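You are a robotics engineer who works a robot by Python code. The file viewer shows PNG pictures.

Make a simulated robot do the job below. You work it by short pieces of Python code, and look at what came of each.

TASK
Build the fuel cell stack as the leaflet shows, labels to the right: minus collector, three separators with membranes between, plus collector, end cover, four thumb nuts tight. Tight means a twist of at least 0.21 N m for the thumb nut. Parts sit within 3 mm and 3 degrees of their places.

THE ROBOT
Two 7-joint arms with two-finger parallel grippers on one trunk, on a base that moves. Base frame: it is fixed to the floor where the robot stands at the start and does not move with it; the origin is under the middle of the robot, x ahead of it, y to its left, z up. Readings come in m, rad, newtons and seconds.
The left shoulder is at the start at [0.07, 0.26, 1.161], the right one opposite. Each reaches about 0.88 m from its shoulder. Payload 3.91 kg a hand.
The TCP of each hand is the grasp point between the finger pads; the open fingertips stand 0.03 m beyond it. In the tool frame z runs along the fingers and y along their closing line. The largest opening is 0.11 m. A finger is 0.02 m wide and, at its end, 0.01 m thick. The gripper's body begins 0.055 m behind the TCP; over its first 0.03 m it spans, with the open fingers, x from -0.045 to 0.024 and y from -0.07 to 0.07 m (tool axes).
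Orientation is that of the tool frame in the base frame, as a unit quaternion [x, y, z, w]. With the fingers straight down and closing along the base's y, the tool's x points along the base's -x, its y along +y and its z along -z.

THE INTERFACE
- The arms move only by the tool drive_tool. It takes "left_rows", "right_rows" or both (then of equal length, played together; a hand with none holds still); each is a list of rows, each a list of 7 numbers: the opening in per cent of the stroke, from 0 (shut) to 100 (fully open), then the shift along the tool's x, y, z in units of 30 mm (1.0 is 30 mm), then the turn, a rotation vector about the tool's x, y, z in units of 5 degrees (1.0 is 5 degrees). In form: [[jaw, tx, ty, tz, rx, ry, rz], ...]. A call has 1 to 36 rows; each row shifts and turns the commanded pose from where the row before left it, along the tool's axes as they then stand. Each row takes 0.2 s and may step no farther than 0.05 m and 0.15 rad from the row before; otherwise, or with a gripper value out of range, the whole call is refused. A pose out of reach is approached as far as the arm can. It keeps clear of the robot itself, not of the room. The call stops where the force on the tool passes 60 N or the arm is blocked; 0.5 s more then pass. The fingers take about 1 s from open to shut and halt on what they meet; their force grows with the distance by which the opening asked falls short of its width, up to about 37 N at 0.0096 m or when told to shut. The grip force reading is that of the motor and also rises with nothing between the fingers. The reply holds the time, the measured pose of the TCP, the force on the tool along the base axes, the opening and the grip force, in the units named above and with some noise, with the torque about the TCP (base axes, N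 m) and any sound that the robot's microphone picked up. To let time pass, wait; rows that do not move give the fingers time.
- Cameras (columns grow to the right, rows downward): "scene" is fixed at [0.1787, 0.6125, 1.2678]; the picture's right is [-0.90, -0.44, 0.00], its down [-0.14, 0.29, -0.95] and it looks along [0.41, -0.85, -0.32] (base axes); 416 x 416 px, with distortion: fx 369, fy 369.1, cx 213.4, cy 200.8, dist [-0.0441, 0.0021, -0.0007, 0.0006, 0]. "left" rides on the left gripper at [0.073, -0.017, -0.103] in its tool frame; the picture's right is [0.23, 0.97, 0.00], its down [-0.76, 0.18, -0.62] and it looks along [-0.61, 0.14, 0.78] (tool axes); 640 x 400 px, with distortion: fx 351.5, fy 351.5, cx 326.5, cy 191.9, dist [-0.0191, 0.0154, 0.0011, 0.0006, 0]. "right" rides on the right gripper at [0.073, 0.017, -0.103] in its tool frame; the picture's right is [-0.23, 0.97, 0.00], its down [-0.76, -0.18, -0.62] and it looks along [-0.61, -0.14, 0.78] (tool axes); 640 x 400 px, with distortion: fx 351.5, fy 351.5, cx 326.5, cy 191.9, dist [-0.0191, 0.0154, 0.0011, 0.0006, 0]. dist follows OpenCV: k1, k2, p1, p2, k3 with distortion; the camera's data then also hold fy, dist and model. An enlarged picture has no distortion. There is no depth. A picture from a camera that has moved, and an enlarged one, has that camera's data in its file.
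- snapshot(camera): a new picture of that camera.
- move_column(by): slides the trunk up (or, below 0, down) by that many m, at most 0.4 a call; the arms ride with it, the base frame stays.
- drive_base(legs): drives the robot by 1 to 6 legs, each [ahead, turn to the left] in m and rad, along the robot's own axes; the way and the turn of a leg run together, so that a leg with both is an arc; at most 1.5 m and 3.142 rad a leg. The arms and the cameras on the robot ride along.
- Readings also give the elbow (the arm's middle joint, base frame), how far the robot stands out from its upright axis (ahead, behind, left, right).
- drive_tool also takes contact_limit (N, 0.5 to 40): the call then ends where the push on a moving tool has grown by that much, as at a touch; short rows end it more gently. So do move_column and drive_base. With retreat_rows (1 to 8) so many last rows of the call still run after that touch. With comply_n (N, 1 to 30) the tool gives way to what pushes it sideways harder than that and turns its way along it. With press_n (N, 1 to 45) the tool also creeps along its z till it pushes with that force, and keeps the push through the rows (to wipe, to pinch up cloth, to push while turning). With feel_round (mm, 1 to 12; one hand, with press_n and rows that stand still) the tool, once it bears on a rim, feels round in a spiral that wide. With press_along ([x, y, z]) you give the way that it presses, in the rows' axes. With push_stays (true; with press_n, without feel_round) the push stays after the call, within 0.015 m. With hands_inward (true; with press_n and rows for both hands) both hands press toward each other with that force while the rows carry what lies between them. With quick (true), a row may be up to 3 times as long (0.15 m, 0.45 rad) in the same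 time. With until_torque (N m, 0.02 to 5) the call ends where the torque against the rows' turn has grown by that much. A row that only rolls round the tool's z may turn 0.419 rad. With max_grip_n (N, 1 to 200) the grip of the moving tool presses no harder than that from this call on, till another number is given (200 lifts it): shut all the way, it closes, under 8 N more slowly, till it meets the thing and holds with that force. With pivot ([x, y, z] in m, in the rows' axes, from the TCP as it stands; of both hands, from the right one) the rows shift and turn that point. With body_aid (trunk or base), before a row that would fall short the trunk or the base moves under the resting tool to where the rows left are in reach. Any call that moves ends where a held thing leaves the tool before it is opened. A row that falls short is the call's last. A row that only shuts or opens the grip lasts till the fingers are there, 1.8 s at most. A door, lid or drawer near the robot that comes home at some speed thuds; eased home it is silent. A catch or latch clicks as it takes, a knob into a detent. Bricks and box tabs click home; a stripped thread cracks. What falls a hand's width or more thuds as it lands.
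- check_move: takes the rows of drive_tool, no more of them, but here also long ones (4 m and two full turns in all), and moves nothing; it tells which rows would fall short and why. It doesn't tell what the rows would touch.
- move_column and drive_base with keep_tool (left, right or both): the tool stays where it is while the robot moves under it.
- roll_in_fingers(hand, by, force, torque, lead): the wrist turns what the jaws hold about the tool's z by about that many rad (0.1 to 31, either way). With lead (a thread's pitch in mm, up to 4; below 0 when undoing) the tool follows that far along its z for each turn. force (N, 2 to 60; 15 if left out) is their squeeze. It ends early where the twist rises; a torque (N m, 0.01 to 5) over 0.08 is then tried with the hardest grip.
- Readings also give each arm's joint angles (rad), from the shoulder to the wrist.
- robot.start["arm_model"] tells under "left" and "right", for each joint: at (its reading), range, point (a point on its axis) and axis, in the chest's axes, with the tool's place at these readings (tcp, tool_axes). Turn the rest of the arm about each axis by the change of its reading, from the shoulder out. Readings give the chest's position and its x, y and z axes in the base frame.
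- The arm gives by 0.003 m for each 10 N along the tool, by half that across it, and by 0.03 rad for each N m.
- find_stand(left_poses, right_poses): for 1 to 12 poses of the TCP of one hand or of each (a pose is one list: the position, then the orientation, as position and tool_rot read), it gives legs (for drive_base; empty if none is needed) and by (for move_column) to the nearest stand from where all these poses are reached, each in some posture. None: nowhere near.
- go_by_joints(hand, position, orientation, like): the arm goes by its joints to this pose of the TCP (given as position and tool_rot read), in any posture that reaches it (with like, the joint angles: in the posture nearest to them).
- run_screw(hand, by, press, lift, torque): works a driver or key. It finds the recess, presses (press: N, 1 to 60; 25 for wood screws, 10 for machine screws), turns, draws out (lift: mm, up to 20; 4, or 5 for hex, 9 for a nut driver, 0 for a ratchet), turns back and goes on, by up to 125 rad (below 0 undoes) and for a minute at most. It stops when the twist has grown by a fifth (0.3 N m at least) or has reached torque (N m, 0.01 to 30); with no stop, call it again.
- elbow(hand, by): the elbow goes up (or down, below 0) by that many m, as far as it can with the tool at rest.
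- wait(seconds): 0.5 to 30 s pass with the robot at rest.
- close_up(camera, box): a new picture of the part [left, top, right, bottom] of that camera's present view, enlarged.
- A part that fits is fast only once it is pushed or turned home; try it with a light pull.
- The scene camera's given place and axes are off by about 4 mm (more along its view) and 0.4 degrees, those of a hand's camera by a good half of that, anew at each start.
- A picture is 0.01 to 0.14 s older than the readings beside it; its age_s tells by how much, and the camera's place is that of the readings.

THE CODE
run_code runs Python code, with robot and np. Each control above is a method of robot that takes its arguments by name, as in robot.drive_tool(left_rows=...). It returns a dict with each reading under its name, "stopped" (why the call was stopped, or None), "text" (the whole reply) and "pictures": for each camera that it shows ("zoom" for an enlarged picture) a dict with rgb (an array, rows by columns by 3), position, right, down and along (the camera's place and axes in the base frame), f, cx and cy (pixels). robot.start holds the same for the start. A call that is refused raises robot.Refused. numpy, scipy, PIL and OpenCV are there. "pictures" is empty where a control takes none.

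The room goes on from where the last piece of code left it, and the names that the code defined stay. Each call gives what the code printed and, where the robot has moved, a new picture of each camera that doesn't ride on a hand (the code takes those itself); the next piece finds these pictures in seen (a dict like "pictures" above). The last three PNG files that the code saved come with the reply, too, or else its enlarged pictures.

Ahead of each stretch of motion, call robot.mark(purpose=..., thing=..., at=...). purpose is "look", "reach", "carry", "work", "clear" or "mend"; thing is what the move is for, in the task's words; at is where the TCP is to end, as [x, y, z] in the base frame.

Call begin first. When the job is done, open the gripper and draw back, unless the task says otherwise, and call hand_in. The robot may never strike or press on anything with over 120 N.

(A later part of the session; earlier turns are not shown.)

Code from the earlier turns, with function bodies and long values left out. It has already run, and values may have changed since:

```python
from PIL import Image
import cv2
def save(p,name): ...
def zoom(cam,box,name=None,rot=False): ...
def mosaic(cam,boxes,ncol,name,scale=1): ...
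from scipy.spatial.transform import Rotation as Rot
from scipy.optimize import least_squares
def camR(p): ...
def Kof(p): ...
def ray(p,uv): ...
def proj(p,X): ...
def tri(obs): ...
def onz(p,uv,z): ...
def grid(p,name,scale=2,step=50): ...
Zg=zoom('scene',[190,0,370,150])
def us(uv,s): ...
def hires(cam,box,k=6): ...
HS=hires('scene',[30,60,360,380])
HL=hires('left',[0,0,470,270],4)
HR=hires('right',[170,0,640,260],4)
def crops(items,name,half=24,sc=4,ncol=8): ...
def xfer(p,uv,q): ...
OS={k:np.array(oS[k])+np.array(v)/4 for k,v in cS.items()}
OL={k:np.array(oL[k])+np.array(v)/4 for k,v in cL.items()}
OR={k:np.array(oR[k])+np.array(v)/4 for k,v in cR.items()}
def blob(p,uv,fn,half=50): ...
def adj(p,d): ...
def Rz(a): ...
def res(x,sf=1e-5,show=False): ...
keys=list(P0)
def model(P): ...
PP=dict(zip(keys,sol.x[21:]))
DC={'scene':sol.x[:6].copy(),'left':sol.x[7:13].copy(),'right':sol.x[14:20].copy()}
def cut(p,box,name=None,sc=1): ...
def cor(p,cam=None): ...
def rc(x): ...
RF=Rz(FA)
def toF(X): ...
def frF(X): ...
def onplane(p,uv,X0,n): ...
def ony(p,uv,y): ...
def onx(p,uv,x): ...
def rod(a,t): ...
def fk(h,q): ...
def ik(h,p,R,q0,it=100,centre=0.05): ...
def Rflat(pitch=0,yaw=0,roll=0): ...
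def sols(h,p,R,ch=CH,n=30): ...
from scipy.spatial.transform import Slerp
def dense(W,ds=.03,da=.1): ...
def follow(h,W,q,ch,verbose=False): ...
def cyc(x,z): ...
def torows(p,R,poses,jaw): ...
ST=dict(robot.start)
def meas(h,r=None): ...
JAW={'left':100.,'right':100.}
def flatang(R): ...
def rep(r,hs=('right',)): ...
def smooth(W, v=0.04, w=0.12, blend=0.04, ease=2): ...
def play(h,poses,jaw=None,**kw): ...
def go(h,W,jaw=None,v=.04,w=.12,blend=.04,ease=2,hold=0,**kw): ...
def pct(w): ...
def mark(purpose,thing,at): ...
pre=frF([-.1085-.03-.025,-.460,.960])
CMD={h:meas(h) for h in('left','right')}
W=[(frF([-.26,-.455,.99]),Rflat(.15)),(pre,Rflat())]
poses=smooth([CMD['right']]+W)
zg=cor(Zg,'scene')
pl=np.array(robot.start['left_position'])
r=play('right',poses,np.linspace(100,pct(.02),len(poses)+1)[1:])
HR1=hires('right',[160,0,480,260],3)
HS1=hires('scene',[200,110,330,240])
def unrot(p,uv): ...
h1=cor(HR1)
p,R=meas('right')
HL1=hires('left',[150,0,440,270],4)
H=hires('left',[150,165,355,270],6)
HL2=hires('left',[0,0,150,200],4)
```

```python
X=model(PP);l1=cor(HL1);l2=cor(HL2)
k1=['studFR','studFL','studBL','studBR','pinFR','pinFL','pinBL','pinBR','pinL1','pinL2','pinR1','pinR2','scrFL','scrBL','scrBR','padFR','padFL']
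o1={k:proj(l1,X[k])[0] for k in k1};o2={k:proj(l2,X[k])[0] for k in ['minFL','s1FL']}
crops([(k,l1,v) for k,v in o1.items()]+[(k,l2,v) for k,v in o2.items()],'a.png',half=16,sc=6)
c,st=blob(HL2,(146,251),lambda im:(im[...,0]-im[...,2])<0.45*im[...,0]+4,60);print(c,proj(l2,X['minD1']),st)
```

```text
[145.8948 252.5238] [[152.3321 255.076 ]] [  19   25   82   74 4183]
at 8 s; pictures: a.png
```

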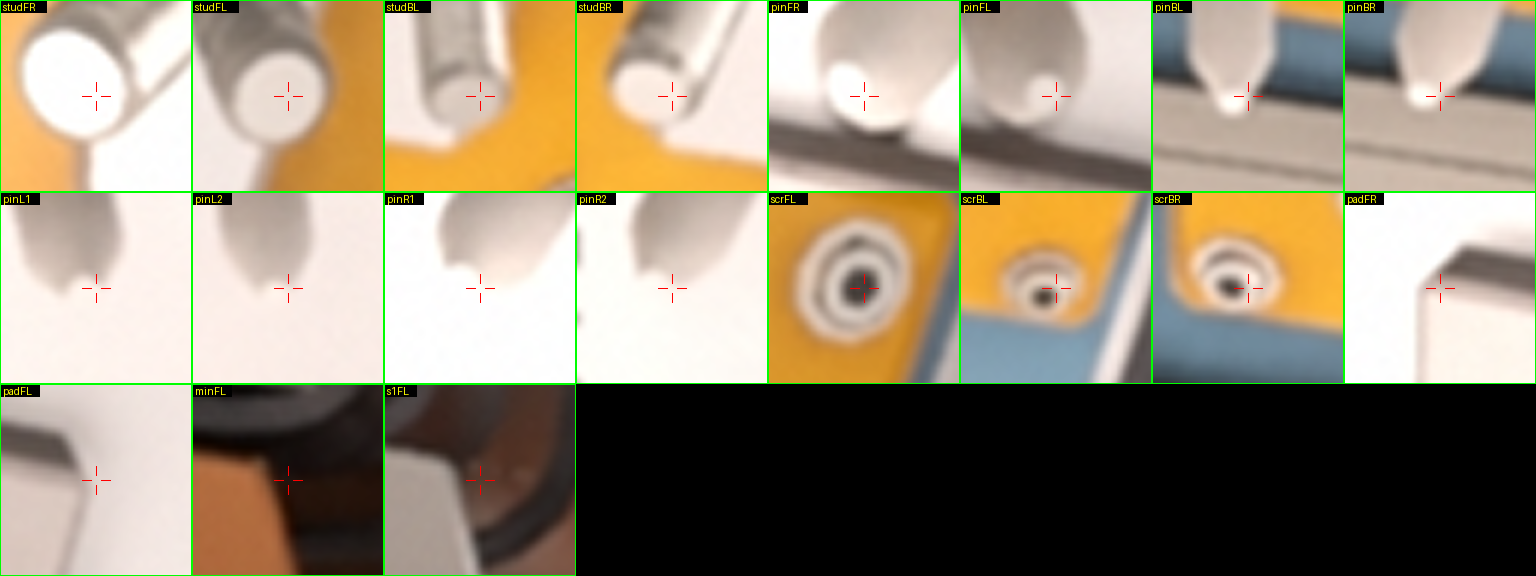

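```python
c1_=dict(studFR=(-22,-11),studFL=(-9,2),studBL=(-13,5),studBR=(-22,-3),pinFR=(-16,-11),pinFL=(-9,0),pinBL=(-17,7),pinBR=(-19,-1),pinL1=(-10,3),pinL2=(-12,4),pinR1=(-20,-7),pinR2=(-21,-3),scrFL=(-4,-1),scrBL=(-12,9),scrBR=(-17,0),padFR=(-20,-2),padFL=(-11,0))
O1={k:o1[k]+np.array(v)/6 for k,v in c1_.items()}
O2={'minFL':o2['minFL']+np.array([-25,-22])/6,'s1FL':o2['s1FL']+np.array([-27,-20])/6,'minD1':c}
O3={'minD3':np.array(unrot(HR1,(265,474)),float)}
VIEWS=[(HS,OS,0,None),(HL,OL,1,0),(HR,OR,2,1),(HL1,O1,1,2),(HL2,O2,1,2),(HR1,O3,2,3)]
pT,RT=meas('right')
def res2(x,show=False):
    P=dict(zip(keys,x[42:]));X=model(P);r=[]
    for H,O,ci,vi in VIEWS:
        d=x[6*ci:6*ci+6]+(0 if vi is None else x[18+6*vi:24+6*vi]);q=adj(H,d);e=proj(q,[X[k] for k in O])-np.array(list(O.values()));r+=list(e.ravel()/.7)
        if show: print({k:tuple(np.round(v,1)) for k,v in zip(O,e) if np.abs(v).max()>1.3}, np.sqrt((e**2).mean()))
    for n,us_ in (('min',[(180,517),(300,485),(500,432),(700,377)]),('s1',[(100,882),(300,790),(480,706)])):
        a,b=proj(q,[X[n+'FL']*.6+X[n+'FR']*.4,X[n+'FR']]);t=(b-a)/np.linalg.norm(b-a)
        e=[float(np.dot(np.array(unrot(HR1,u))-a,[-t[1],t[0]])) for u in us_];r+=list(np.array(e)/2)
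        if show: print(e)
    for i in range(3): r+=list(x[6*i:6*i+6]/(np.array([.003,.003,.005,.005,.005,.005])*(1 if i==0 else .6)))
    for i in range(4): r+=list(x[18+6*i:24+6*i]/np.array([.0005]*3+[.001]*3))
    return np.array(r)
sol=least_squares(res2,np.r_[DC['scene'],DC['left'],DC['right'],np.zeros(24),[PP[k] for k in keys]],x_scale=1e-3,loss='soft_l1',f_scale=2)
res2(sol.x,True);print(sol.cost);print(sol.x[:42].reshape(7,6));PP2=dict(zip(keys,sol.x[42:]));print({k:round(float(v),4) for k,v in PP2.items()})
cov=np.linalg.inv(sol.jac.T@sol.jac);sd=np.sqrt(np.diag(cov));print({k:round(float(v),4) for k,v in zip(keys[:20],sd[42:])})
```

```text
{'s2FL': (np.float64(-0.9), np.float64(1.5))} 0.40049468365260066
{'padBR': (np.float64(-0.1), np.float64(-1.6)), 'studBL': (np.float64(0.9), np.float64(2.5))} 0.6545759406821157
{} 0.3398048280568654
{} 0.30358407749719424
{} 0.4935497646596021
{} 0.3050680154934447
[0.8926003290091549, -0.15449550708784973, -1.5768642356650675, -4.935978953749025]
[2.280655645121908, 0.008951264112564885, -3.1308880727248614]
44.47409679854094
[[-0.005   0.003   0.0043  0.0061  0.0015 -0.0022]
 [ 0.0009  0.0013  0.0003 -0.0015 -0.0015 -0.    ]
 [ 0.0007  0.0002 -0.0011  0.0021  0.0034  0.0043]
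 [-0.0002  0.     -0.0004 -0.0001  0.0005 -0.0006]
 [-0.     -0.0001 -0.0001  0.      0.0001  0.0012]
 [ 0.0003  0.0001  0.0004 -0.0001 -0.0007  0.0006]
 [ 0.0001  0.0001  0.      0.0002  0.0002 -0.0006]]
{'fx': 0.6923, 'fy': -0.0845, 'fa': 0.0361, 'sa': 0.1305, 'sb': 0.1566, 'sz': 0.8629, 'px': 0.1758, 'py': 0.1106, 'pz': 0.8377, 'qx': 0.0502, 'qy': 0.1408, 'cx': 0.1938, 'cy': 0.1888, 'cz': 0.7965, 'l': 0.1654, 'w': 0.13, 'z': 0.8173, 'W': 0.1354, 'z0': 0.814, 'dz': 0.0361, 'Dx': 0.0292, 'Dy': 0.1014, 'nz': 0.8006, 'plusx': 0.4879, 'plusy': -0.5515, 'plusa': 0.0358, 's3x': 0.5162, 's3y': -0.5527, 's3a': 0.0358, 's2x': 0.5445, 's2y': -0.5535, 's2a': 0.0366, 's1x': 0.5724, 's1y': -0.5485, 's1a': 0.0382, 'minx': 0.6, 'miny': -0.5494, 'mina': 0.0371, 'n1x': 0.4377, 'n1y': 0.0119, 'n2x': 0.435, 'n2y': -0.0369, 'n3x': 0.4448, 'n3y': -0.1065, 'n4x': 0.4425, 'n4y': -0.164, 'pegx': 0.4454, 'pegy': -0.1992, 'pegz': 0.7931, 'tabx': 0.4335, 'taby': -0.7267, 'tabz': 0.7789, 'Do': 0.0028}
{'fx': 0.0017, 'fy': 0.0012, 'fa': 0.0018, 'sa': 0.0004, 'sb': 0.0004, 'sz': 0.0015, 'px': 0.0005, 'py': 0.0003, 'pz': 0.0015, 'qx': 0.0002, 'qy': 0.0004, 'cx': 0.0005, 'cy': 0.0005, 'cz': 0.0016, 'l': 0.0005, 'w': 0.0004, 'z': 0.0016, 'W': 0.0004, 'z0': 0.0016, 'dz': 0.0001}
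at 8 s; pictures: none, as the robot has not moved
```

```python
def res3(x):
    P=dict(zip(keys,x[42:]));return np.r_[res2(x),(np.array([P['sa'],P['sb'],P['py'],P['W']])-[.13,.156,.11,.135])/.0001]
sol=least_squares(res3,sol.x,x_scale=1e-3,loss='soft_l1',f_scale=2)
print(sol.cost);print(sol.x[:42].reshape(7,6));PP=dict(zip(keys,sol.x[42:]));print({k:round(float(v),4) for k,v in PP.items()})
DC={'scene':sol.x[:6].copy(),'left':sol.x[6:12].copy(),'right':sol.x[12:18].copy()}
FA=PP['fa'];RF=Rz(FA);CF=np.array([PP['fx'],PP['fy'],0]);XM=model(PP)
LFIX={k:adj(HL1,DC['left']+sol.x[30:36])[k] for k in('position','right','down','along')}
PL={n:toF([PP[n+'x'],PP[n+'y'],PP['z0']+i*PP['dz']]) for i,n in enumerate(['plus','s3','s2','s1','min'])};print(PL)
h1=cor(HR1)
for u in [(180,519),(300,487),(500,433),(700,378)]: print('min',onx(h1,unrot(h1,u),PL['min'][0]))
gp=frF([PL['min'][0]+.010,PL['min'][1],.9582])
mark('reach','minus collector',gp)
r=go('right',[(gp,Rflat())],v=.015,hold=0,contact_limit=6)
HR1b=hires('right',[160,0,480,260],3);Image.fromarray(HR1b['rgb']).rotate(90,expand=True).save('a.png')
HS1=hires('scene',[220,130,310,220]);save(HS1,'b.png')
```

```text
46.15742038047096
[[-0.0044  0.0019  0.0074  0.0061  0.0011 -0.0024]
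 [ 0.0005  0.0009  0.0004 -0.0016 -0.0012 -0.0003]
 [ 0.0013 -0.0003 -0.0014  0.0022  0.0031  0.0038]
 [-0.0002  0.0001 -0.0006  0.0001  0.0005 -0.0007]
 [-0.0001 -0.0001  0.0001  0.0002  0.0002  0.0011]
 [ 0.0003 -0.      0.0006 -0.0003 -0.0007  0.0006]
 [ 0.0002  0.0001 -0.0002  0.0001  0.0001 -0.0006]]
{'fx': 0.6909, 'fy': -0.0852, 'fa': 0.0356, 'sa': 0.13, 'sb': 0.156, 'sz': 0.8645, 'px': 0.1751, 'py': 0.1101, 'pz': 0.8393, 'qx': 0.05, 'qy': 0.1402, 'cx': 0.193, 'cy': 0.1881, 'cz': 0.7983, 'l': 0.1648, 'w': 0.1294, 'z': 0.8191, 'W': 0.135, 'z0': 0.8157, 'dz': 0.036, 'Dx': 0.0291, 'Dy': 0.1011, 'nz': 0.8024, 'plusx': 0.4871, 'plusy': -0.5504, 'plusa': 0.0354, 's3x': 0.5153, 's3y': -0.5517, 's3a': 0.0354, 's2x': 0.5435, 's2y': -0.5524, 's2a': 0.0361, 's1x': 0.5713, 's1y': -0.5476, 's1a': 0.0378, 'minx': 0.5988, 'miny': -0.5484, 'mina': 0.0366, 'n1x': 0.4373, 'n1y': 0.011, 'n2x': 0.4346, 'n2y': -0.0376, 'n3x': 0.4443, 'n3y': -0.107, 'n4x': 0.442, 'n4y': -0.1642, 'pegx': 0.4449, 'pegy': -0.1993, 'pegz': 0.7949, 'tabx': 0.4328, 'taby': -0.7249, 'tabz': 0.7806, 'Do': 0.0028}
{'plus': array([-0.2203, -0.4576,  0.8157]), 's3': array([-0.1921, -0.4599,  0.8516]), 's2': array([-0.164 , -0.4617,  0.8876]), 's1': array([-0.136 , -0.4578,  0.9236]), 'min': array([-0.1085, -0.4596,  0.9596])}
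min [-0.1085 -0.4314  0.9589]
min [-0.1085 -0.4507  0.9591]
min [-0.1085 -0.4901  0.9595]
min [-0.1085 -0.5426  0.9603]
t 11.1 stopped: None {"right joints allow a turn about the tool's z of": [0.0, -6.283]}
right F [-0.0986 -0.4575  0.9573] err [-0.0001  0.0021 -0.0009] [-0.002  0.004  0.002] f [-0.5, -0.1, 0.0] m [0.01, 0.01, 0.02] w 0.02 0.1 q [0.586, 0.984, -1.508, 1.122, 0.927, -0.016, 3.011]
at 11 s; pictures: scene, a.png, b.png
```

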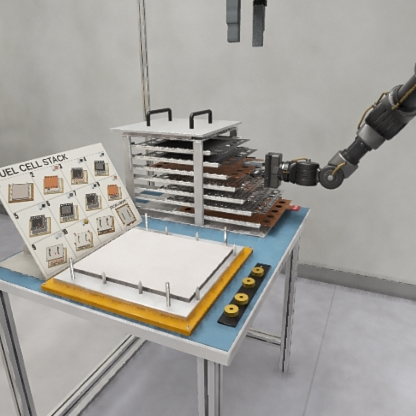

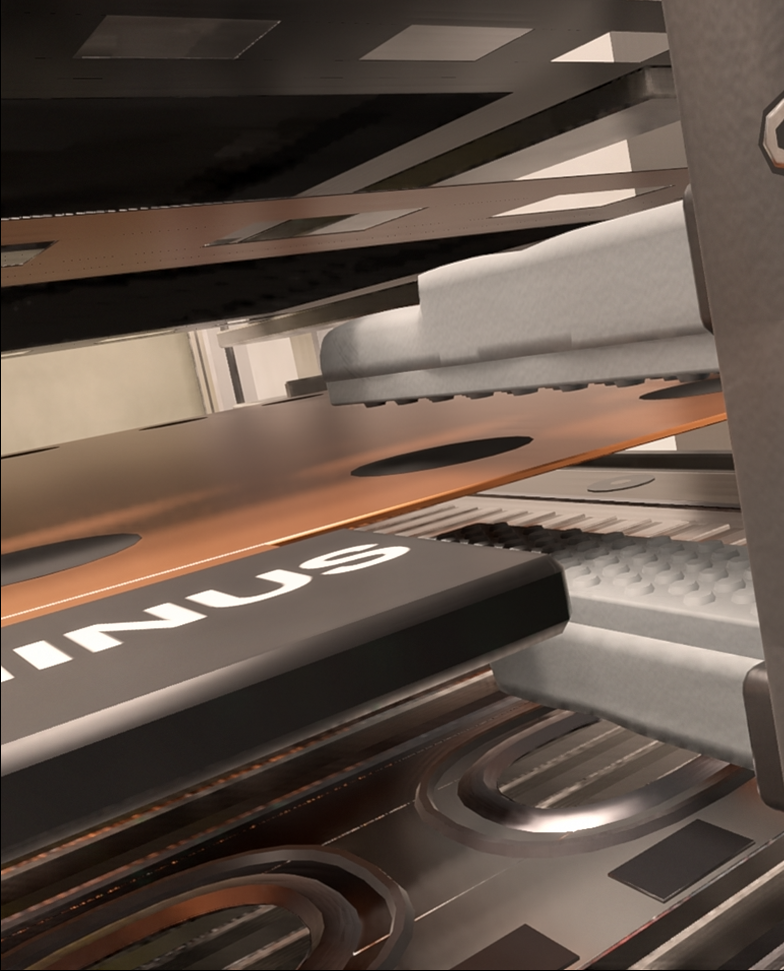

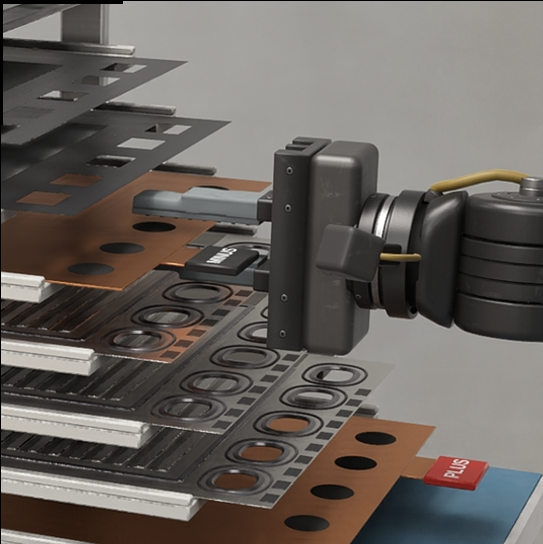

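```python
h1=cor(HR1b)
for u in [(20,613),(200,563),(300,535),(500,478),(700,421)]: print('min',onx(h1,unrot(h1,u),PL['min'][0]))
print('dot3',onx(h1,unrot(h1,(442,456)),-.1085+.029), toF(tri([(h1,unrot(h1,(442,456))),(cor(HR1),O3['minD3'])])[0]))
CH=np.array(ST['chest position']);print(CH,ST['right_elbow'])
p,R=meas('right');print(flatang(R))
q,e,Ps,mg=ik('right',p-CH,R,ST['right_joint angles'],300,.2);print(q,Ps[3]+CH,fk('right',ST['right_joint angles'])[2][3]+CH)
print(robot.check_move(right_rows=torows(p,R,cyc(-.1085,.96)[2:],0))['text'])
```

```text
min [-0.1085 -0.3994  0.959 ]
min [-0.1085 -0.4141  0.9588]
min [-0.1085 -0.4237  0.9588]
min [-0.1085 -0.447   0.9587]
min [-0.1085 -0.478   0.9586]
dot3 [-0.0795 -0.4575  0.9587] [-0.0836 -0.4551  0.9595]
[-0.0002  0.0001  1.3406] [0.2018, -0.5572, 1.1461]
[ 0.0024  0.004  -0.0019]
[ 0.209   0.3416  0.6274  1.1737 -0.7256  0.1099  1.6605] [ 0.1669 -0.4038  1.0031] [ 0.2015 -0.5579  1.1458]
every row is in reach
at 11 s; pictures: scene
```

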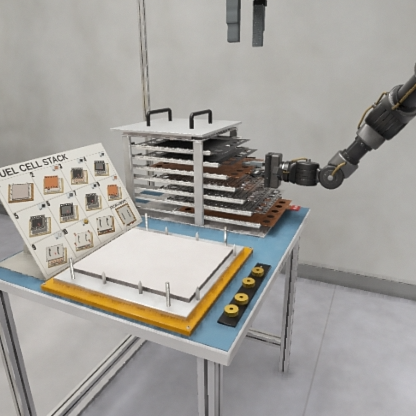

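```python
CMD['right']=meas('right')
gp=frF([PL['min'][0]+.010,PL['min'][1],.9586]);Rg=Rflat(0,.001)
r=play('right',[(gp,Rg),(gp,Rg),(gp,Rg),(gp,Rg)],[pct(.02),0,0,0])
GR=meas('right');print(flatang(GR[1]))
mark('carry','minus collector',frF([-.16,0,.86]))
r=go('right',[(gp+RF@[-.03,0,.003],Rg)],v=.015,hold=3)
print(flatang(meas('right')[1]))
HS1=hires('scene',[125,130,320,220]);save(HS1,'b.png')
```

```text
t 12.3 stopped: None {'left_mean force': [-0.29, 0.26, 0.18], 'right_mean force': [-0.6, -0.04, 0.25], "right joints allow a turn about the tool's z of": [0.0, -6.283]}
right F [-0.0992 -0.4594  0.9574] err [-0.0007  0.0002 -0.0012] [-0.     0.002  0.001] f [-1.2, -0.8, 0.0] m [-0.06, 0.16, -0.04] w 0.0007 36.9 q [0.585, 0.984, -1.506, 1.115, 0.929, -0.01, 3.018]
[0.0024 0.002  0.    ]
t 14.0 stopped: None {'left_mean force': [-0.16, 0.22, -0.09], 'right_mean force': [0.68, -0.24, -5.21], "right joints allow a turn about the tool's z of": [0.175, -6.283]}
right F [-0.1277 -0.4615  0.9602] err [ 0.0009 -0.0019 -0.0014] [0.001 0.003 0.002] f [2.4, 0.0, -5.9] m [-0.08, 0.28, -0.08] w 0.0007 36.8 q [0.435, 1.042, -1.316, 1.244, 0.894, 0.021, 2.915]
[0.0034 0.003  0.0011]
at 14 s; pictures: scene, b.png
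```

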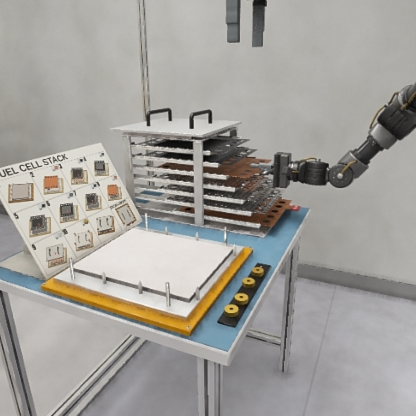

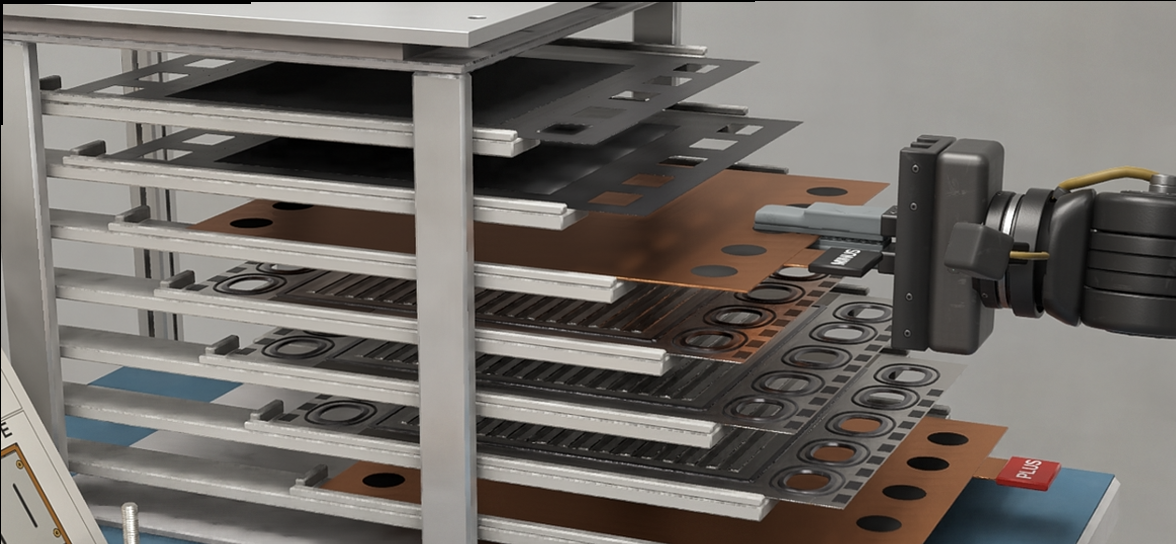

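```python
r=go('right',[(gp+RF@[-.075,0.001,.004],Rflat(-.04,.0))],v=.015,hold=3)
print(flatang(meas('right')[1]))
HS1=hires('scene',[125,130,320,220]);save(HS1,'b.png')
H=hires('right',[220,60,430,200],3);Image.fromarray(H['rgb']).rotate(90,expand=True).save('a.png')
```

```text
t 16.1 stopped: None {'left_mean force': [0.23, 0.15, 0.33], 'right_mean force': [-0.22, 0.29, -8.09], "right joints allow a turn about the tool's z of": [0.175, -6.109]}
right F [-0.1719 -0.4614  0.9615] err [ 0.0018 -0.0027 -0.0011] [0.006 0.007 0.002] f [-0.8, -0.4, -7.7] m [-0.08, 1.22, -0.01] w 0.0007 37.0 q [0.281, 1.08, -1.232, 1.332, 0.993, 0.047, 2.873]
[ 0.0013 -0.0331  0.0064]
at 16 s; pictures: scene, b.png, a.png
```

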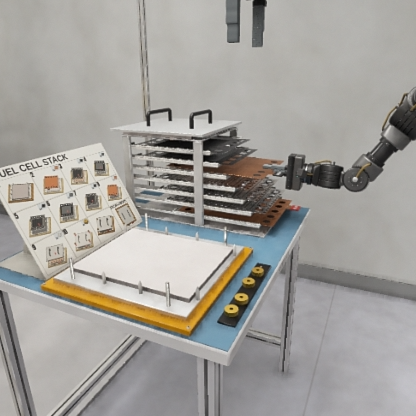

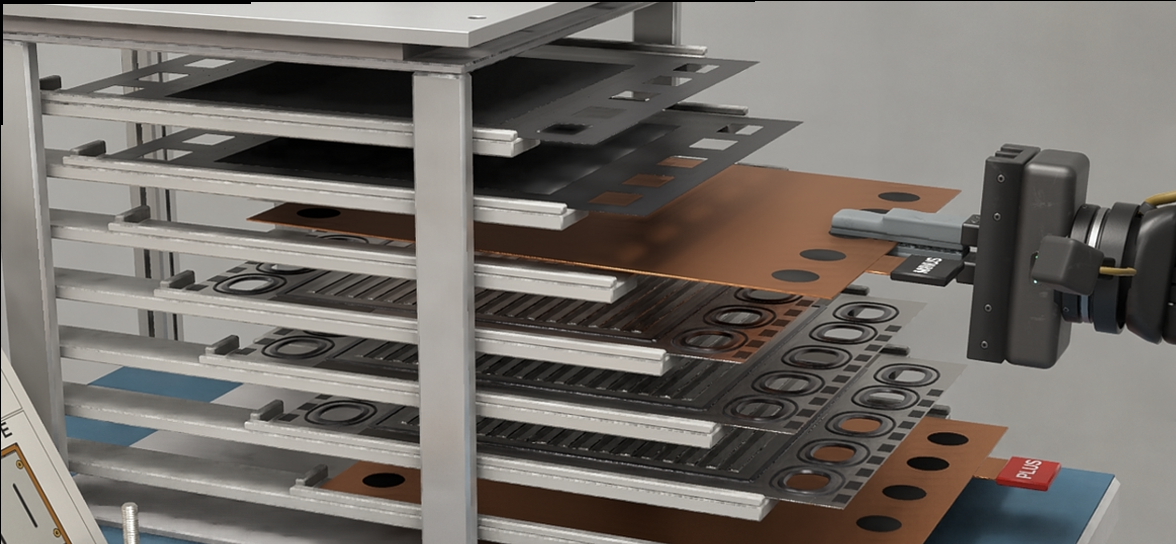

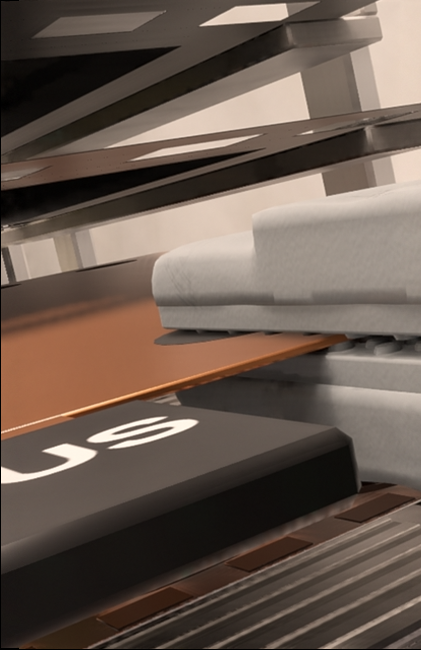

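```python
PLc=np.array([[-.17,.135,0],[-.17,-.135,0],[.17,-.135,0],[.17,.135,0]]) # FL FR BR BL
def plR(x): return RF@Rot.from_euler('ZYX',x[3:6]).as_matrix()
def plpts(x,pts=PLc): return frF(x[:3])+np.array(pts)@plR(x).T
s1=cor(HS1)
p,R=meas('right');x0=np.r_[toF(p+R@[0,0,.16]),flatang(R)]
s=least_squares(lambda x:np.r_[(proj(s1,plpts(x)[[3,0,1]])-[(246,219),(829,298),(962,189)]).ravel(),(x-x0)/[.002,.002,.002,.01,.03,.01]],x0);print(x0,s.x,s.fun.round(1),[toF(a) for a in plpts(s.x)])
Rc=Rflat(-.025,0,-.005)
W=[(frF([-.43,-.458,.965]),Rc),(frF([-.425,-.13,.96]),Rc),(frF([-.21,0.001,.905]),Rflat(.04,0,-.005)),(frF([-.164,0.001,.886]),Rflat(.095,0,-.005))]
poses=smooth([CMD['right']]+W,v=.036,blend=[.03,.07,.03]);print(len(poses))
for p,R in poses: print(toF(p),toF(p+R@[-.135,0,.33]))
print(robot.check_move(right_rows=torows(*CMD['right'],poses,0))['text'])
```

```text
[-0.0119 -0.4612  0.9668  0.0013 -0.0331  0.0064] [-0.0109 -0.4618  0.9656 -0.0071 -0.0214  0.0035] [-0.6 -0.1  0.4 -0.   0.2 -0.   0.5 -0.3 -0.6 -0.8  0.4 -0.3] [array([-0.18  , -0.3256,  0.9625]), array([-0.1819, -0.5956,  0.9615]), array([ 0.1581, -0.598 ,  0.9688]), array([ 0.16  , -0.328 ,  0.9697])]
27
[-0.1854 -0.4586  0.9627] [ 0.1443 -0.5936  0.9757]
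[-0.2092 -0.4585  0.9629] [ 0.1206 -0.5935  0.9755]
[-0.2449 -0.4585  0.9633] [ 0.0849 -0.5935  0.9753]
[-0.2806 -0.4584  0.9636] [ 0.0492 -0.5934  0.975 ]
[-0.3162 -0.4583  0.9639] [ 0.0136 -0.5933  0.9748]
[-0.3519 -0.4582  0.9643] [-0.0221 -0.5932  0.9745]
[-0.3876 -0.4581  0.9646] [-0.0577 -0.5931  0.9742]
[-0.4187 -0.4535  0.9648] [-0.0888 -0.5885  0.9739]
[-0.4295 -0.429   0.9646] [-0.0997 -0.564   0.9735]
[-0.429  -0.3934  0.964 ] [-0.0991 -0.5284  0.9729]
[-0.4285 -0.3577  0.9635] [-0.0986 -0.4927  0.9724]
[-0.4279 -0.322   0.9629] [-0.098  -0.457   0.9719]
[-0.4274 -0.2863  0.9624] [-0.0975 -0.4213  0.9713]
[-0.4268 -0.2507  0.9618] [-0.097  -0.3857  0.9708]
[-0.4263 -0.215   0.9613] [-0.0964 -0.35    0.9702]
[-0.4245 -0.1801  0.9604] [-0.0946 -0.3151  0.9694]
[-0.4159 -0.1492  0.958 ] [-0.086  -0.2842  0.9669]
[-0.3999 -0.1228  0.9537] [-0.07   -0.2578  0.9608]
[-0.3764 -0.1009  0.9476] [-0.0464 -0.2359  0.9517]
[-0.3471 -0.0825  0.9401] [-0.0171 -0.2175  0.9412]
[-0.3173 -0.0644  0.9325] [ 0.0127 -0.1994  0.9306]
[-0.2876 -0.0463  0.9248] [ 0.0424 -0.1813  0.9201]
[-0.2578 -0.0281  0.9172] [ 0.0721 -0.1631  0.9095]
[-0.228  -0.01    0.9096] [ 0.1018 -0.145   0.8989]
[-0.1969  0.0004  0.8994] [ 0.1327 -0.1346  0.8818]
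[-0.175   0.001   0.8905] [ 0.154  -0.134   0.8642]
[-0.164  0.001  0.886] [ 0.1646 -0.134   0.8554]
every row is in reach
at 16 s; pictures: scene
```

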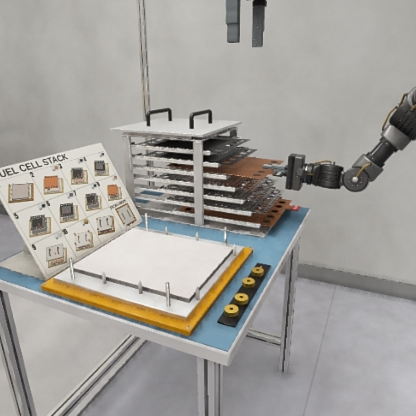

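```python
W[-1]=(frF([-.164,0.002,.886]),Rflat(.085,0,-.005))
poses=smooth([CMD['right']]+W,v=.036,blend=[.03,.07,.03])
r=play('right',poses+[poses[-1]]*2);print(flatang(meas('right')[1]),ST['chest position'],ST['left_position'])
LREF=dict(HL1);LREF.update(LFIX)
def gray(p): return cv2.cvtColor(p['rgb'],cv2.COLOR_RGB2GRAY).astype(np.float32)
def match(pa,ua,pb,ub,h=14,s=14):
    T=cv2.getRectSubPix(gray(pa),(2*h+1,2*h+1),tuple(map(float,ua)));I=cv2.getRectSubPix(gray(pb),(2*(h+s)+1,)*2,tuple(map(float,ub)))
    M=cv2.matchTemplate(I,T,cv2.TM_CCOEFF_NORMED);j,i=np.unravel_index(M.argmax(),M.shape)
    if not(0<i<2*s and 0<j<2*s): return None,0
    dx=.5*(M[j,i-1]-M[j,i+1])/(M[j,i-1]-2*M[j,i]+M[j,i+1]);dy=.5*(M[j-1,i]-M[j+1,i])/(M[j-1,i]-2*M[j,i]+M[j+1,i])
    return np.array(ub)+[i-s+dx,j-s+dy],M[j,i]
def leftview(box=[180,0,430,215],ks=('studFR','studFL','studBL','studBR','scrFL','scrBL','scrBR')):
    H=cor(hires('left',box,4));Xs=[];U=[]
    for k in ks:
        u,sc=match(LREF,proj(LREF,XM[k])[0],H,proj(H,XM[k])[0],h=11)
        if sc>.85: Xs.append(XM[k]);U.append(u)
    s=least_squares(lambda d:np.r_[(proj(adj(H,d),Xs)-U).ravel()/.3,d/np.array([.0007]*3+[.001]*3)],np.zeros(6),x_scale=1e-3,loss='soft_l1')
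    print('left reg',len(U),s.x,np.abs(s.fun[:-6]).max()*.3);return adj(H,s.x)
VL=leftview();VS=cor(hires('scene',[55,195,300,320]));save(VL,'a.png');save(VS,'b.png')
```

```text
t 22.8 stopped: None {'left_mean force': [-0.04, -0.08, -0.2], 'right_mean force': [0.15, -0.12, -8.21], "right joints allow a turn about the tool's z of": [1.571, -5.061]}
right F [-0.1649 -0.0011  0.8884] err [-0.0007 -0.0032  0.0024] [-0.001 -0.001  0.002] f [-0.6, -0.6, -8.0] m [-0.09, 1.19, 0.02] w 0.0007 36.6 q [0.03, 0.079, -0.829, 1.499, 0.777, -0.059, 1.693]
[ 0.0021  0.0842 -0.0064] [0.0013, -0.0002, 1.3408] [0.4513, -0.0754, 1.3439]
left reg 7 [-0.0001 -0.0008  0.0009  0.0015 -0.0008 -0.0012] 0.28961224053716705
at 23 s; pictures: scene, a.png, b.png
```

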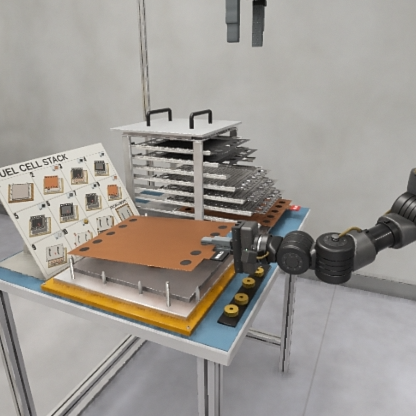

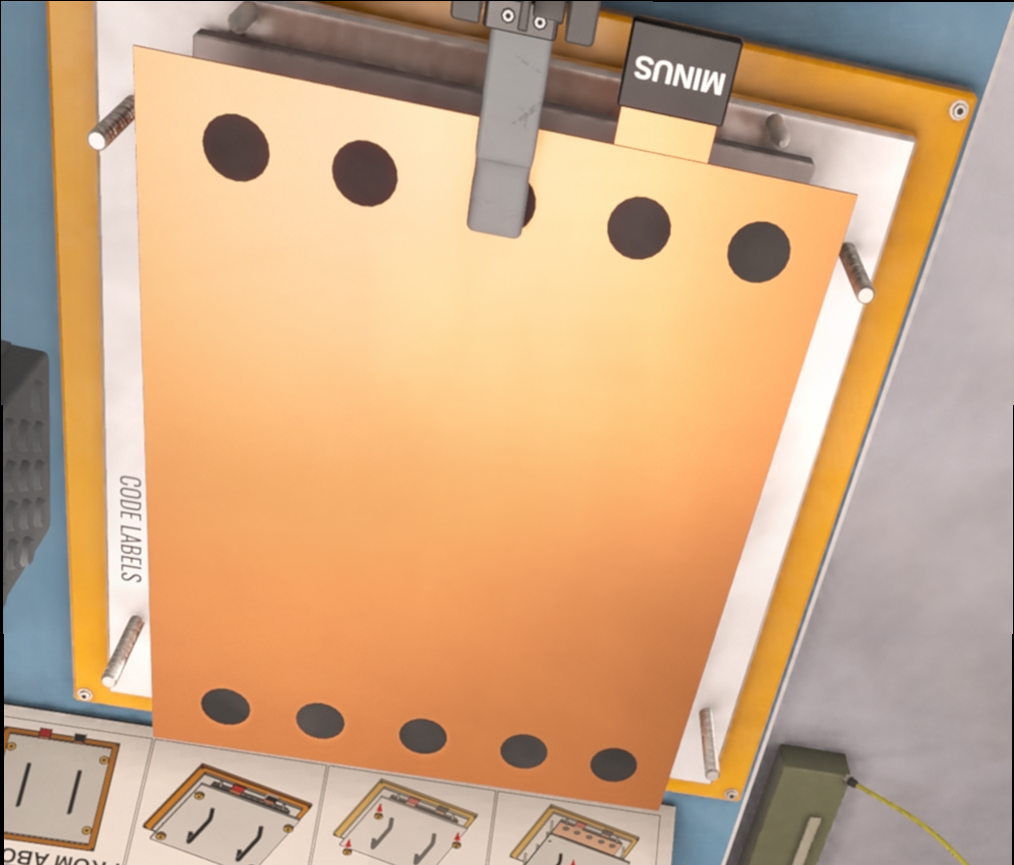

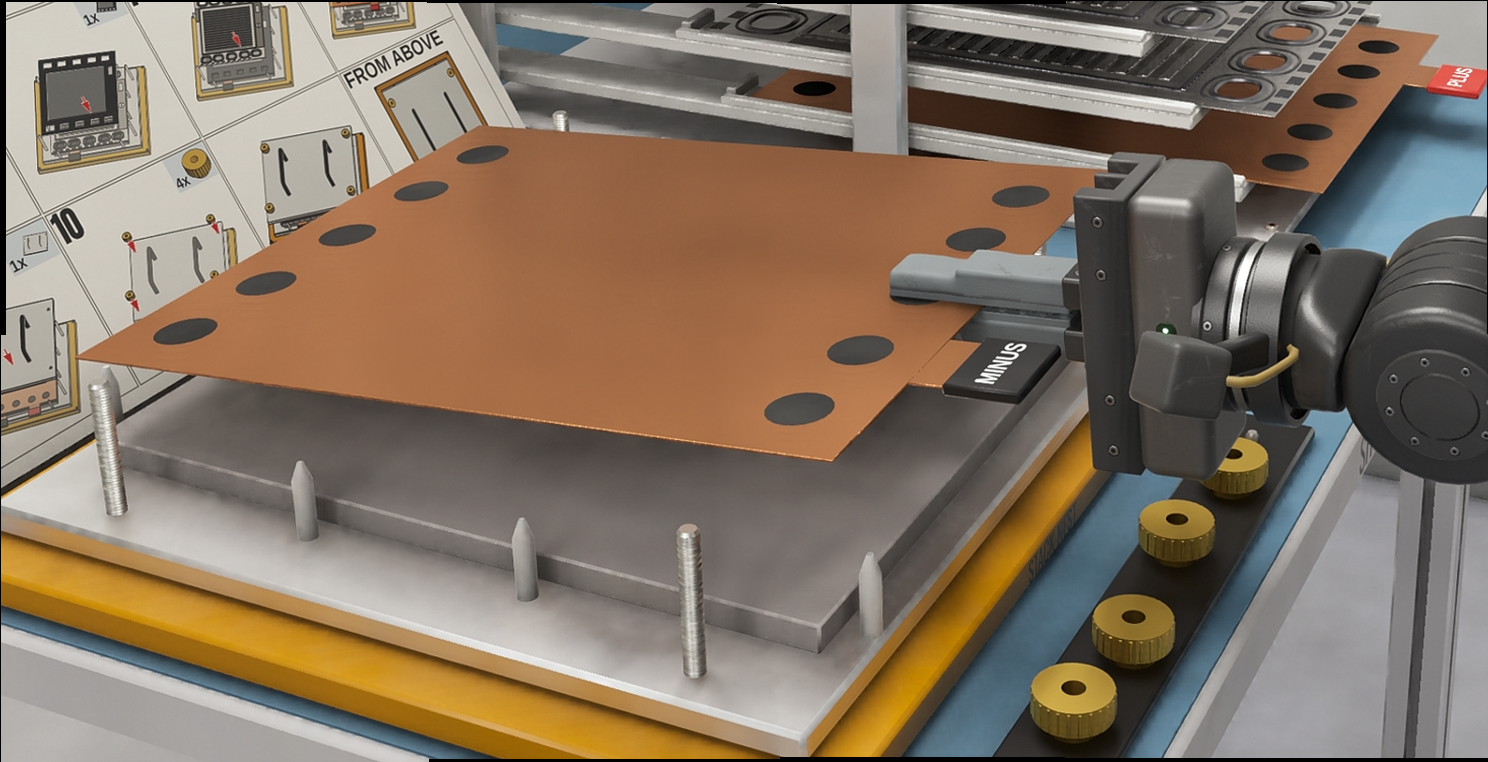

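```python
from scipy.ndimage import map_coordinates,gaussian_filter1d
def edgefind(V,A,B,n=24,s=8,t0=.04,t1=.96):
    out=[];a,b=proj(V,[A,B]);t=(b-a)/np.linalg.norm(b-a);nn=np.array([-t[1],t[0]]);im=V['rgb'].astype(np.float32);H,Wd=im.shape[:2]
    offs=np.arange(-s-2,s+2.01,.5)
    for u in proj(V,A+np.linspace(t0,t1,n)[:,None]*(B-A)):
        if not(s+6<u[0]<Wd-s-6 and s+6<u[1]<H-s-6): continue
        P=u+offs[:,None,None]*nn+np.arange(-5,6)[None,:,None]*t
        pr=np.stack([map_coordinates(im[...,c],[P[...,1],P[...,0]],order=1).mean(1) for c in range(3)],1)
        g=np.linalg.norm(gaussian_filter1d(pr,1.5,axis=0,order=1),axis=1)[4:-4];i=g.argmax()
        if 0<i<len(g)-1 and g[i]>2.5: out.append(u+nn*(offs[4+i]+.25*(g[i-1]-g[i+1])/(g[i-1]-2*g[i]+g[i+1])))
    return np.array(out).reshape(-1,2)
def linedist(V,A,B,U):
    a,b=proj(V,[A,B]);t=(b-a)/np.linalg.norm(b-a);return (U-a)@[-t[1],t[0]]
def fitplate(Vs,x0,ss=(14,6,3),C=PLc,free=False,quiet=False):
    x=np.r_[x0,0,0]
    cs=lambda x:plpts(x,C+np.sign(C)*[x[6],x[7],0])
    for s_ in ss:
        P=cs(x);E=[(V,i,edgefind(V,P[i],P[(i+1)%4],s=s_)) for V in Vs for i in range(4)]
        def rr(x):
            P=cs(x);return np.r_[np.concatenate([linedist(V,P[i],P[(i+1)%4],U) for V,i,U in E]),(x[:6]-x0)/[.01,.01,.01,.03,.05,.03],x[6:]/(1e-2 if free else 1e-6)]
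        x=least_squares(rr,x,loss='soft_l1' if s_>4 else 'cauchy',f_scale=.6,x_scale=1e-3).x
    P=cs(x)
    if not quiet:
        print('fit',x,[(len(U),round(float(np.median(d)),1),round(float(np.median(np.abs(d))),1)) for V,i,U in E for d in [linedist(V,P[i],P[(i+1)%4],U) if len(U) else np.zeros(1)]])
        print('corners FL FR BR BL',[toF(a) for a in P])
    return x[:6]
def showfit(Vs,x,name,C=PLc): crops([(V['cam']+n,V,proj(V,P)[0]) for V in Vs for n,P in zip(['FL','FR','BR','BL'],plpts(x,C))],name,half=30,sc=4,ncol=4)
p,R=meas('right');x0=np.r_[toF(p+R@[0,0,.16]),flatang(R)+[0,.012,0]];print(x0)
xp=fitplate([VL,VS],x0);fitplate([VL,VS],xp,free=True);showfit([VL,VS],xp,'a.png')
```

```text
[-0.0054 -0.0008  0.875   0.0021  0.0962 -0.0064]
fit [-0.0046 -0.0002  0.8741 -0.0003  0.0935 -0.0087 -0.      0.    ] [(22, -0.1, 0.1), (24, 0.3, 0.3), (22, 0.1, 0.3), (24, 0.2, 0.2), (17, 0.2, 0.4), (24, 0.1, 0.2), (24, -0.1, 0.2), (24, 0.1, 0.3)]
corners FL FR BR BL [array([-0.1739,  0.1348,  0.8888]), array([-0.1738, -0.1351,  0.8911]), array([ 0.1648, -0.1353,  0.8594]), array([0.1646, 0.1347, 0.857 ])]
fit [-0.0045 -0.0003  0.874   0.0002  0.0935 -0.0081  0.      0.0002] [(22, 0.0, 0.1), (24, -0.1, 0.3), (22, 0.0, 0.2), (24, -0.0, 0.1), (17, 0.2, 0.4), (24, 0.1, 0.2), (24, -0.0, 0.1), (24, 0.1, 0.3)]
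corners FL FR BR BL [array([-0.1739,  0.1349,  0.8888]), array([-0.1737, -0.1355,  0.891 ]), array([ 0.1649, -0.1354,  0.8592]), array([0.1646, 0.1349, 0.8571])]
at 23 s; pictures: a.png
```

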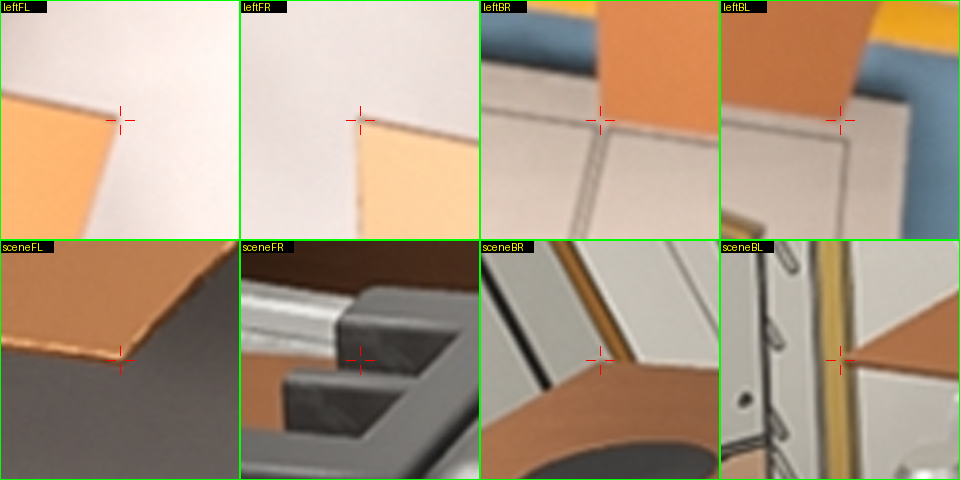

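```python
def target(th,ztop,xfar=.170): return np.array([xfar-.17*np.cos(th),0,ztop-.005*np.sin(th)+.17*np.sin(th),0,th,0])
def handfor(xp,xt,h='right'):
    p,R=meas(h);D=plR(xt)@plR(xp).T;return frF(xt[:3])+D@(p-frF(xp[:3])),D@R
CMD['right']=meas('right')
xt=target(.115,.8191+.001)
T=handfor(xp,xt);T0=handfor(xp,xt+[-.0005,0,.022,0,0,0]);print(toF(T0[0]),toF(T[0]),flatang(T[1]),'body low',toF(T[0]+T[1]@[0,-.055,-.07]))
mark('carry','minus collector',T[0])
r=go('right',[T0,T],v=.01,blend=.003,ease=1,hold=2,contact_limit=8)
VL=leftview();VS=cor(hires('scene',[55,195,300,320]));save(VL,'a.png');save(VS,'b.png')
xp=fitplate([VL,VS],xt)
```

```text
[-0.1593 -0.001   0.8788] [-0.1588 -0.001   0.8568] [0.0024 0.1056 0.0023] body low [-0.2342 -0.001   0.8095]
t 24.8 stopped: None {'left_mean force': [0.03, -0.13, 0.13], 'right_mean force': [-3.19, -0.28, -8.0], "right joints allow a turn about the tool's z of": [1.396, -5.236]}
right F [-0.1591  0.0015  0.8564] err [-0.0003  0.0024 -0.0004] [ 0.002  0.001 -0.003] f [-2.6, -0.6, -7.5] m [-0.06, 1.12, 0.08] w 0.0007 37.3 q [0.047, 0.04, -0.801, 1.361, 0.749, 0.002, 1.763]
left reg 7 [-0.0001 -0.0008  0.0008  0.0016 -0.0008 -0.0012] 0.22579752145236398
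fit [ 0.0029  0.0017  0.8412  0.0016  0.0957  0.0044  0.     -0.    ] [(19, 1.8, 1.8), (24, -0.1, 0.2), (0, 0.0, 0.0), (21, -0.9, 1.5), (17, -0.6, 1.1), (15, -0.9, 1.4), (24, 0.2, 0.3), (9, 0.8, 1.6)]
corners FL FR BR BL [array([-0.1665,  0.1364,  0.858 ]), array([-0.1662, -0.1336,  0.8568]), array([ 0.1723, -0.1331,  0.8243]), array([0.172 , 0.1369, 0.8255])]
at 25 s; pictures: scene, a.png, b.png
```

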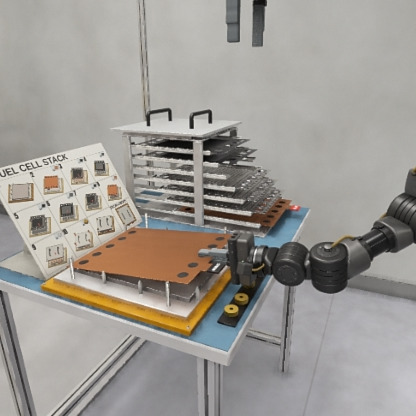

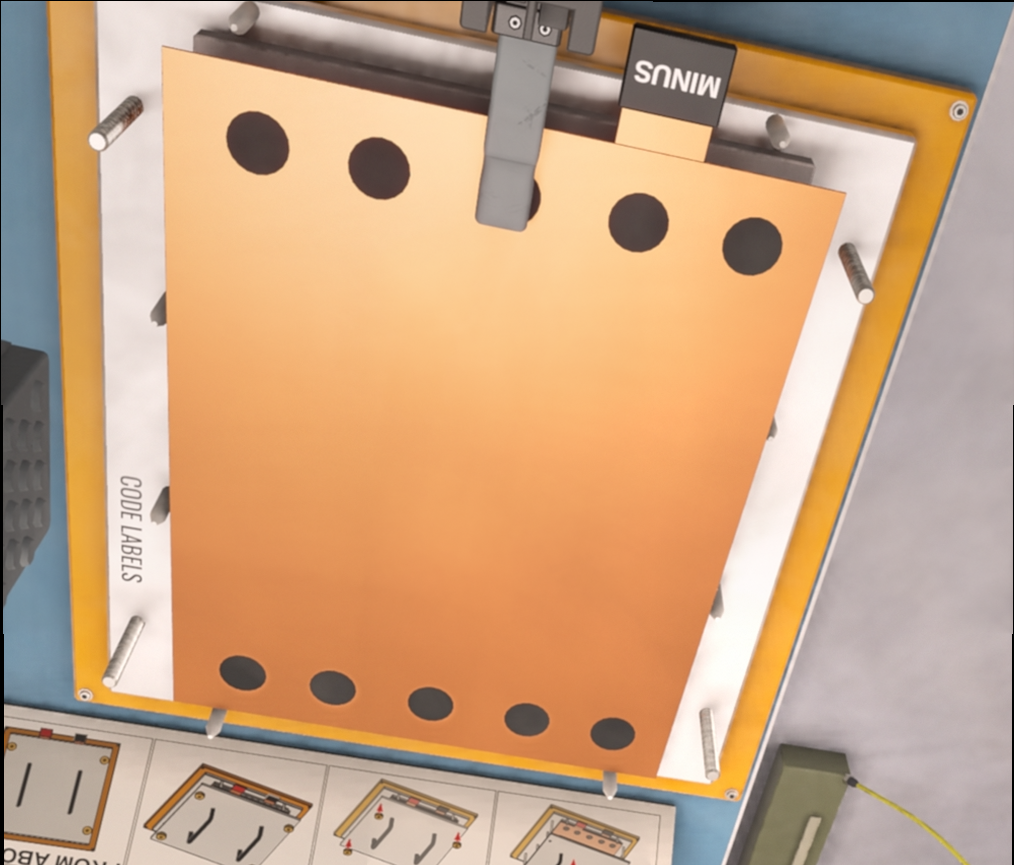

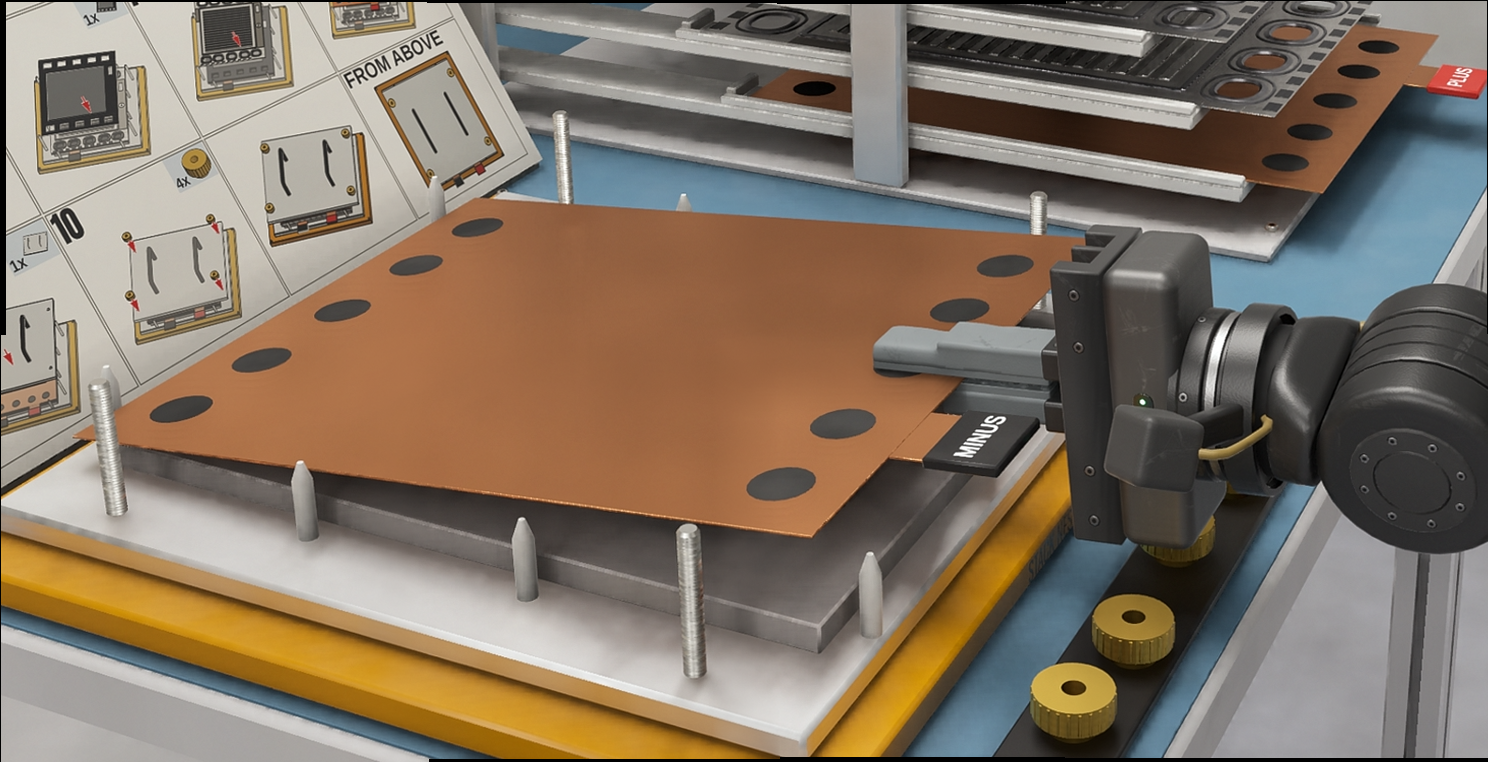

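```python
xp=fitplate([VL,VS],xt+[0.0005,.0017,0,-.003,0,0.002],ss=(4,3,2));showfit([VL,VS],xp,'a.png')
H=hires('scene',[200,255,269,324]);grid(H,'b.png',2)
```

```text
fit [ 0.0018  0.0014  0.8392 -0.0033  0.1136  0.0036  0.      0.    ] [(22, 0.2, 0.2), (24, 0.4, 0.4), (24, 0.2, 0.2), (24, 0.1, 0.1), (15, 0.1, 0.6), (24, 0.0, 0.1), (23, -0.1, 0.2), (24, 0.3, 0.3)]
corners FL FR BR BL [array([-0.1666,  0.137 ,  0.859 ]), array([-0.1676, -0.133 ,  0.858 ]), array([ 0.1702, -0.1341,  0.8195]), array([0.1713, 0.1359, 0.8205])]
at 25 s; pictures: a.png, b.png
```

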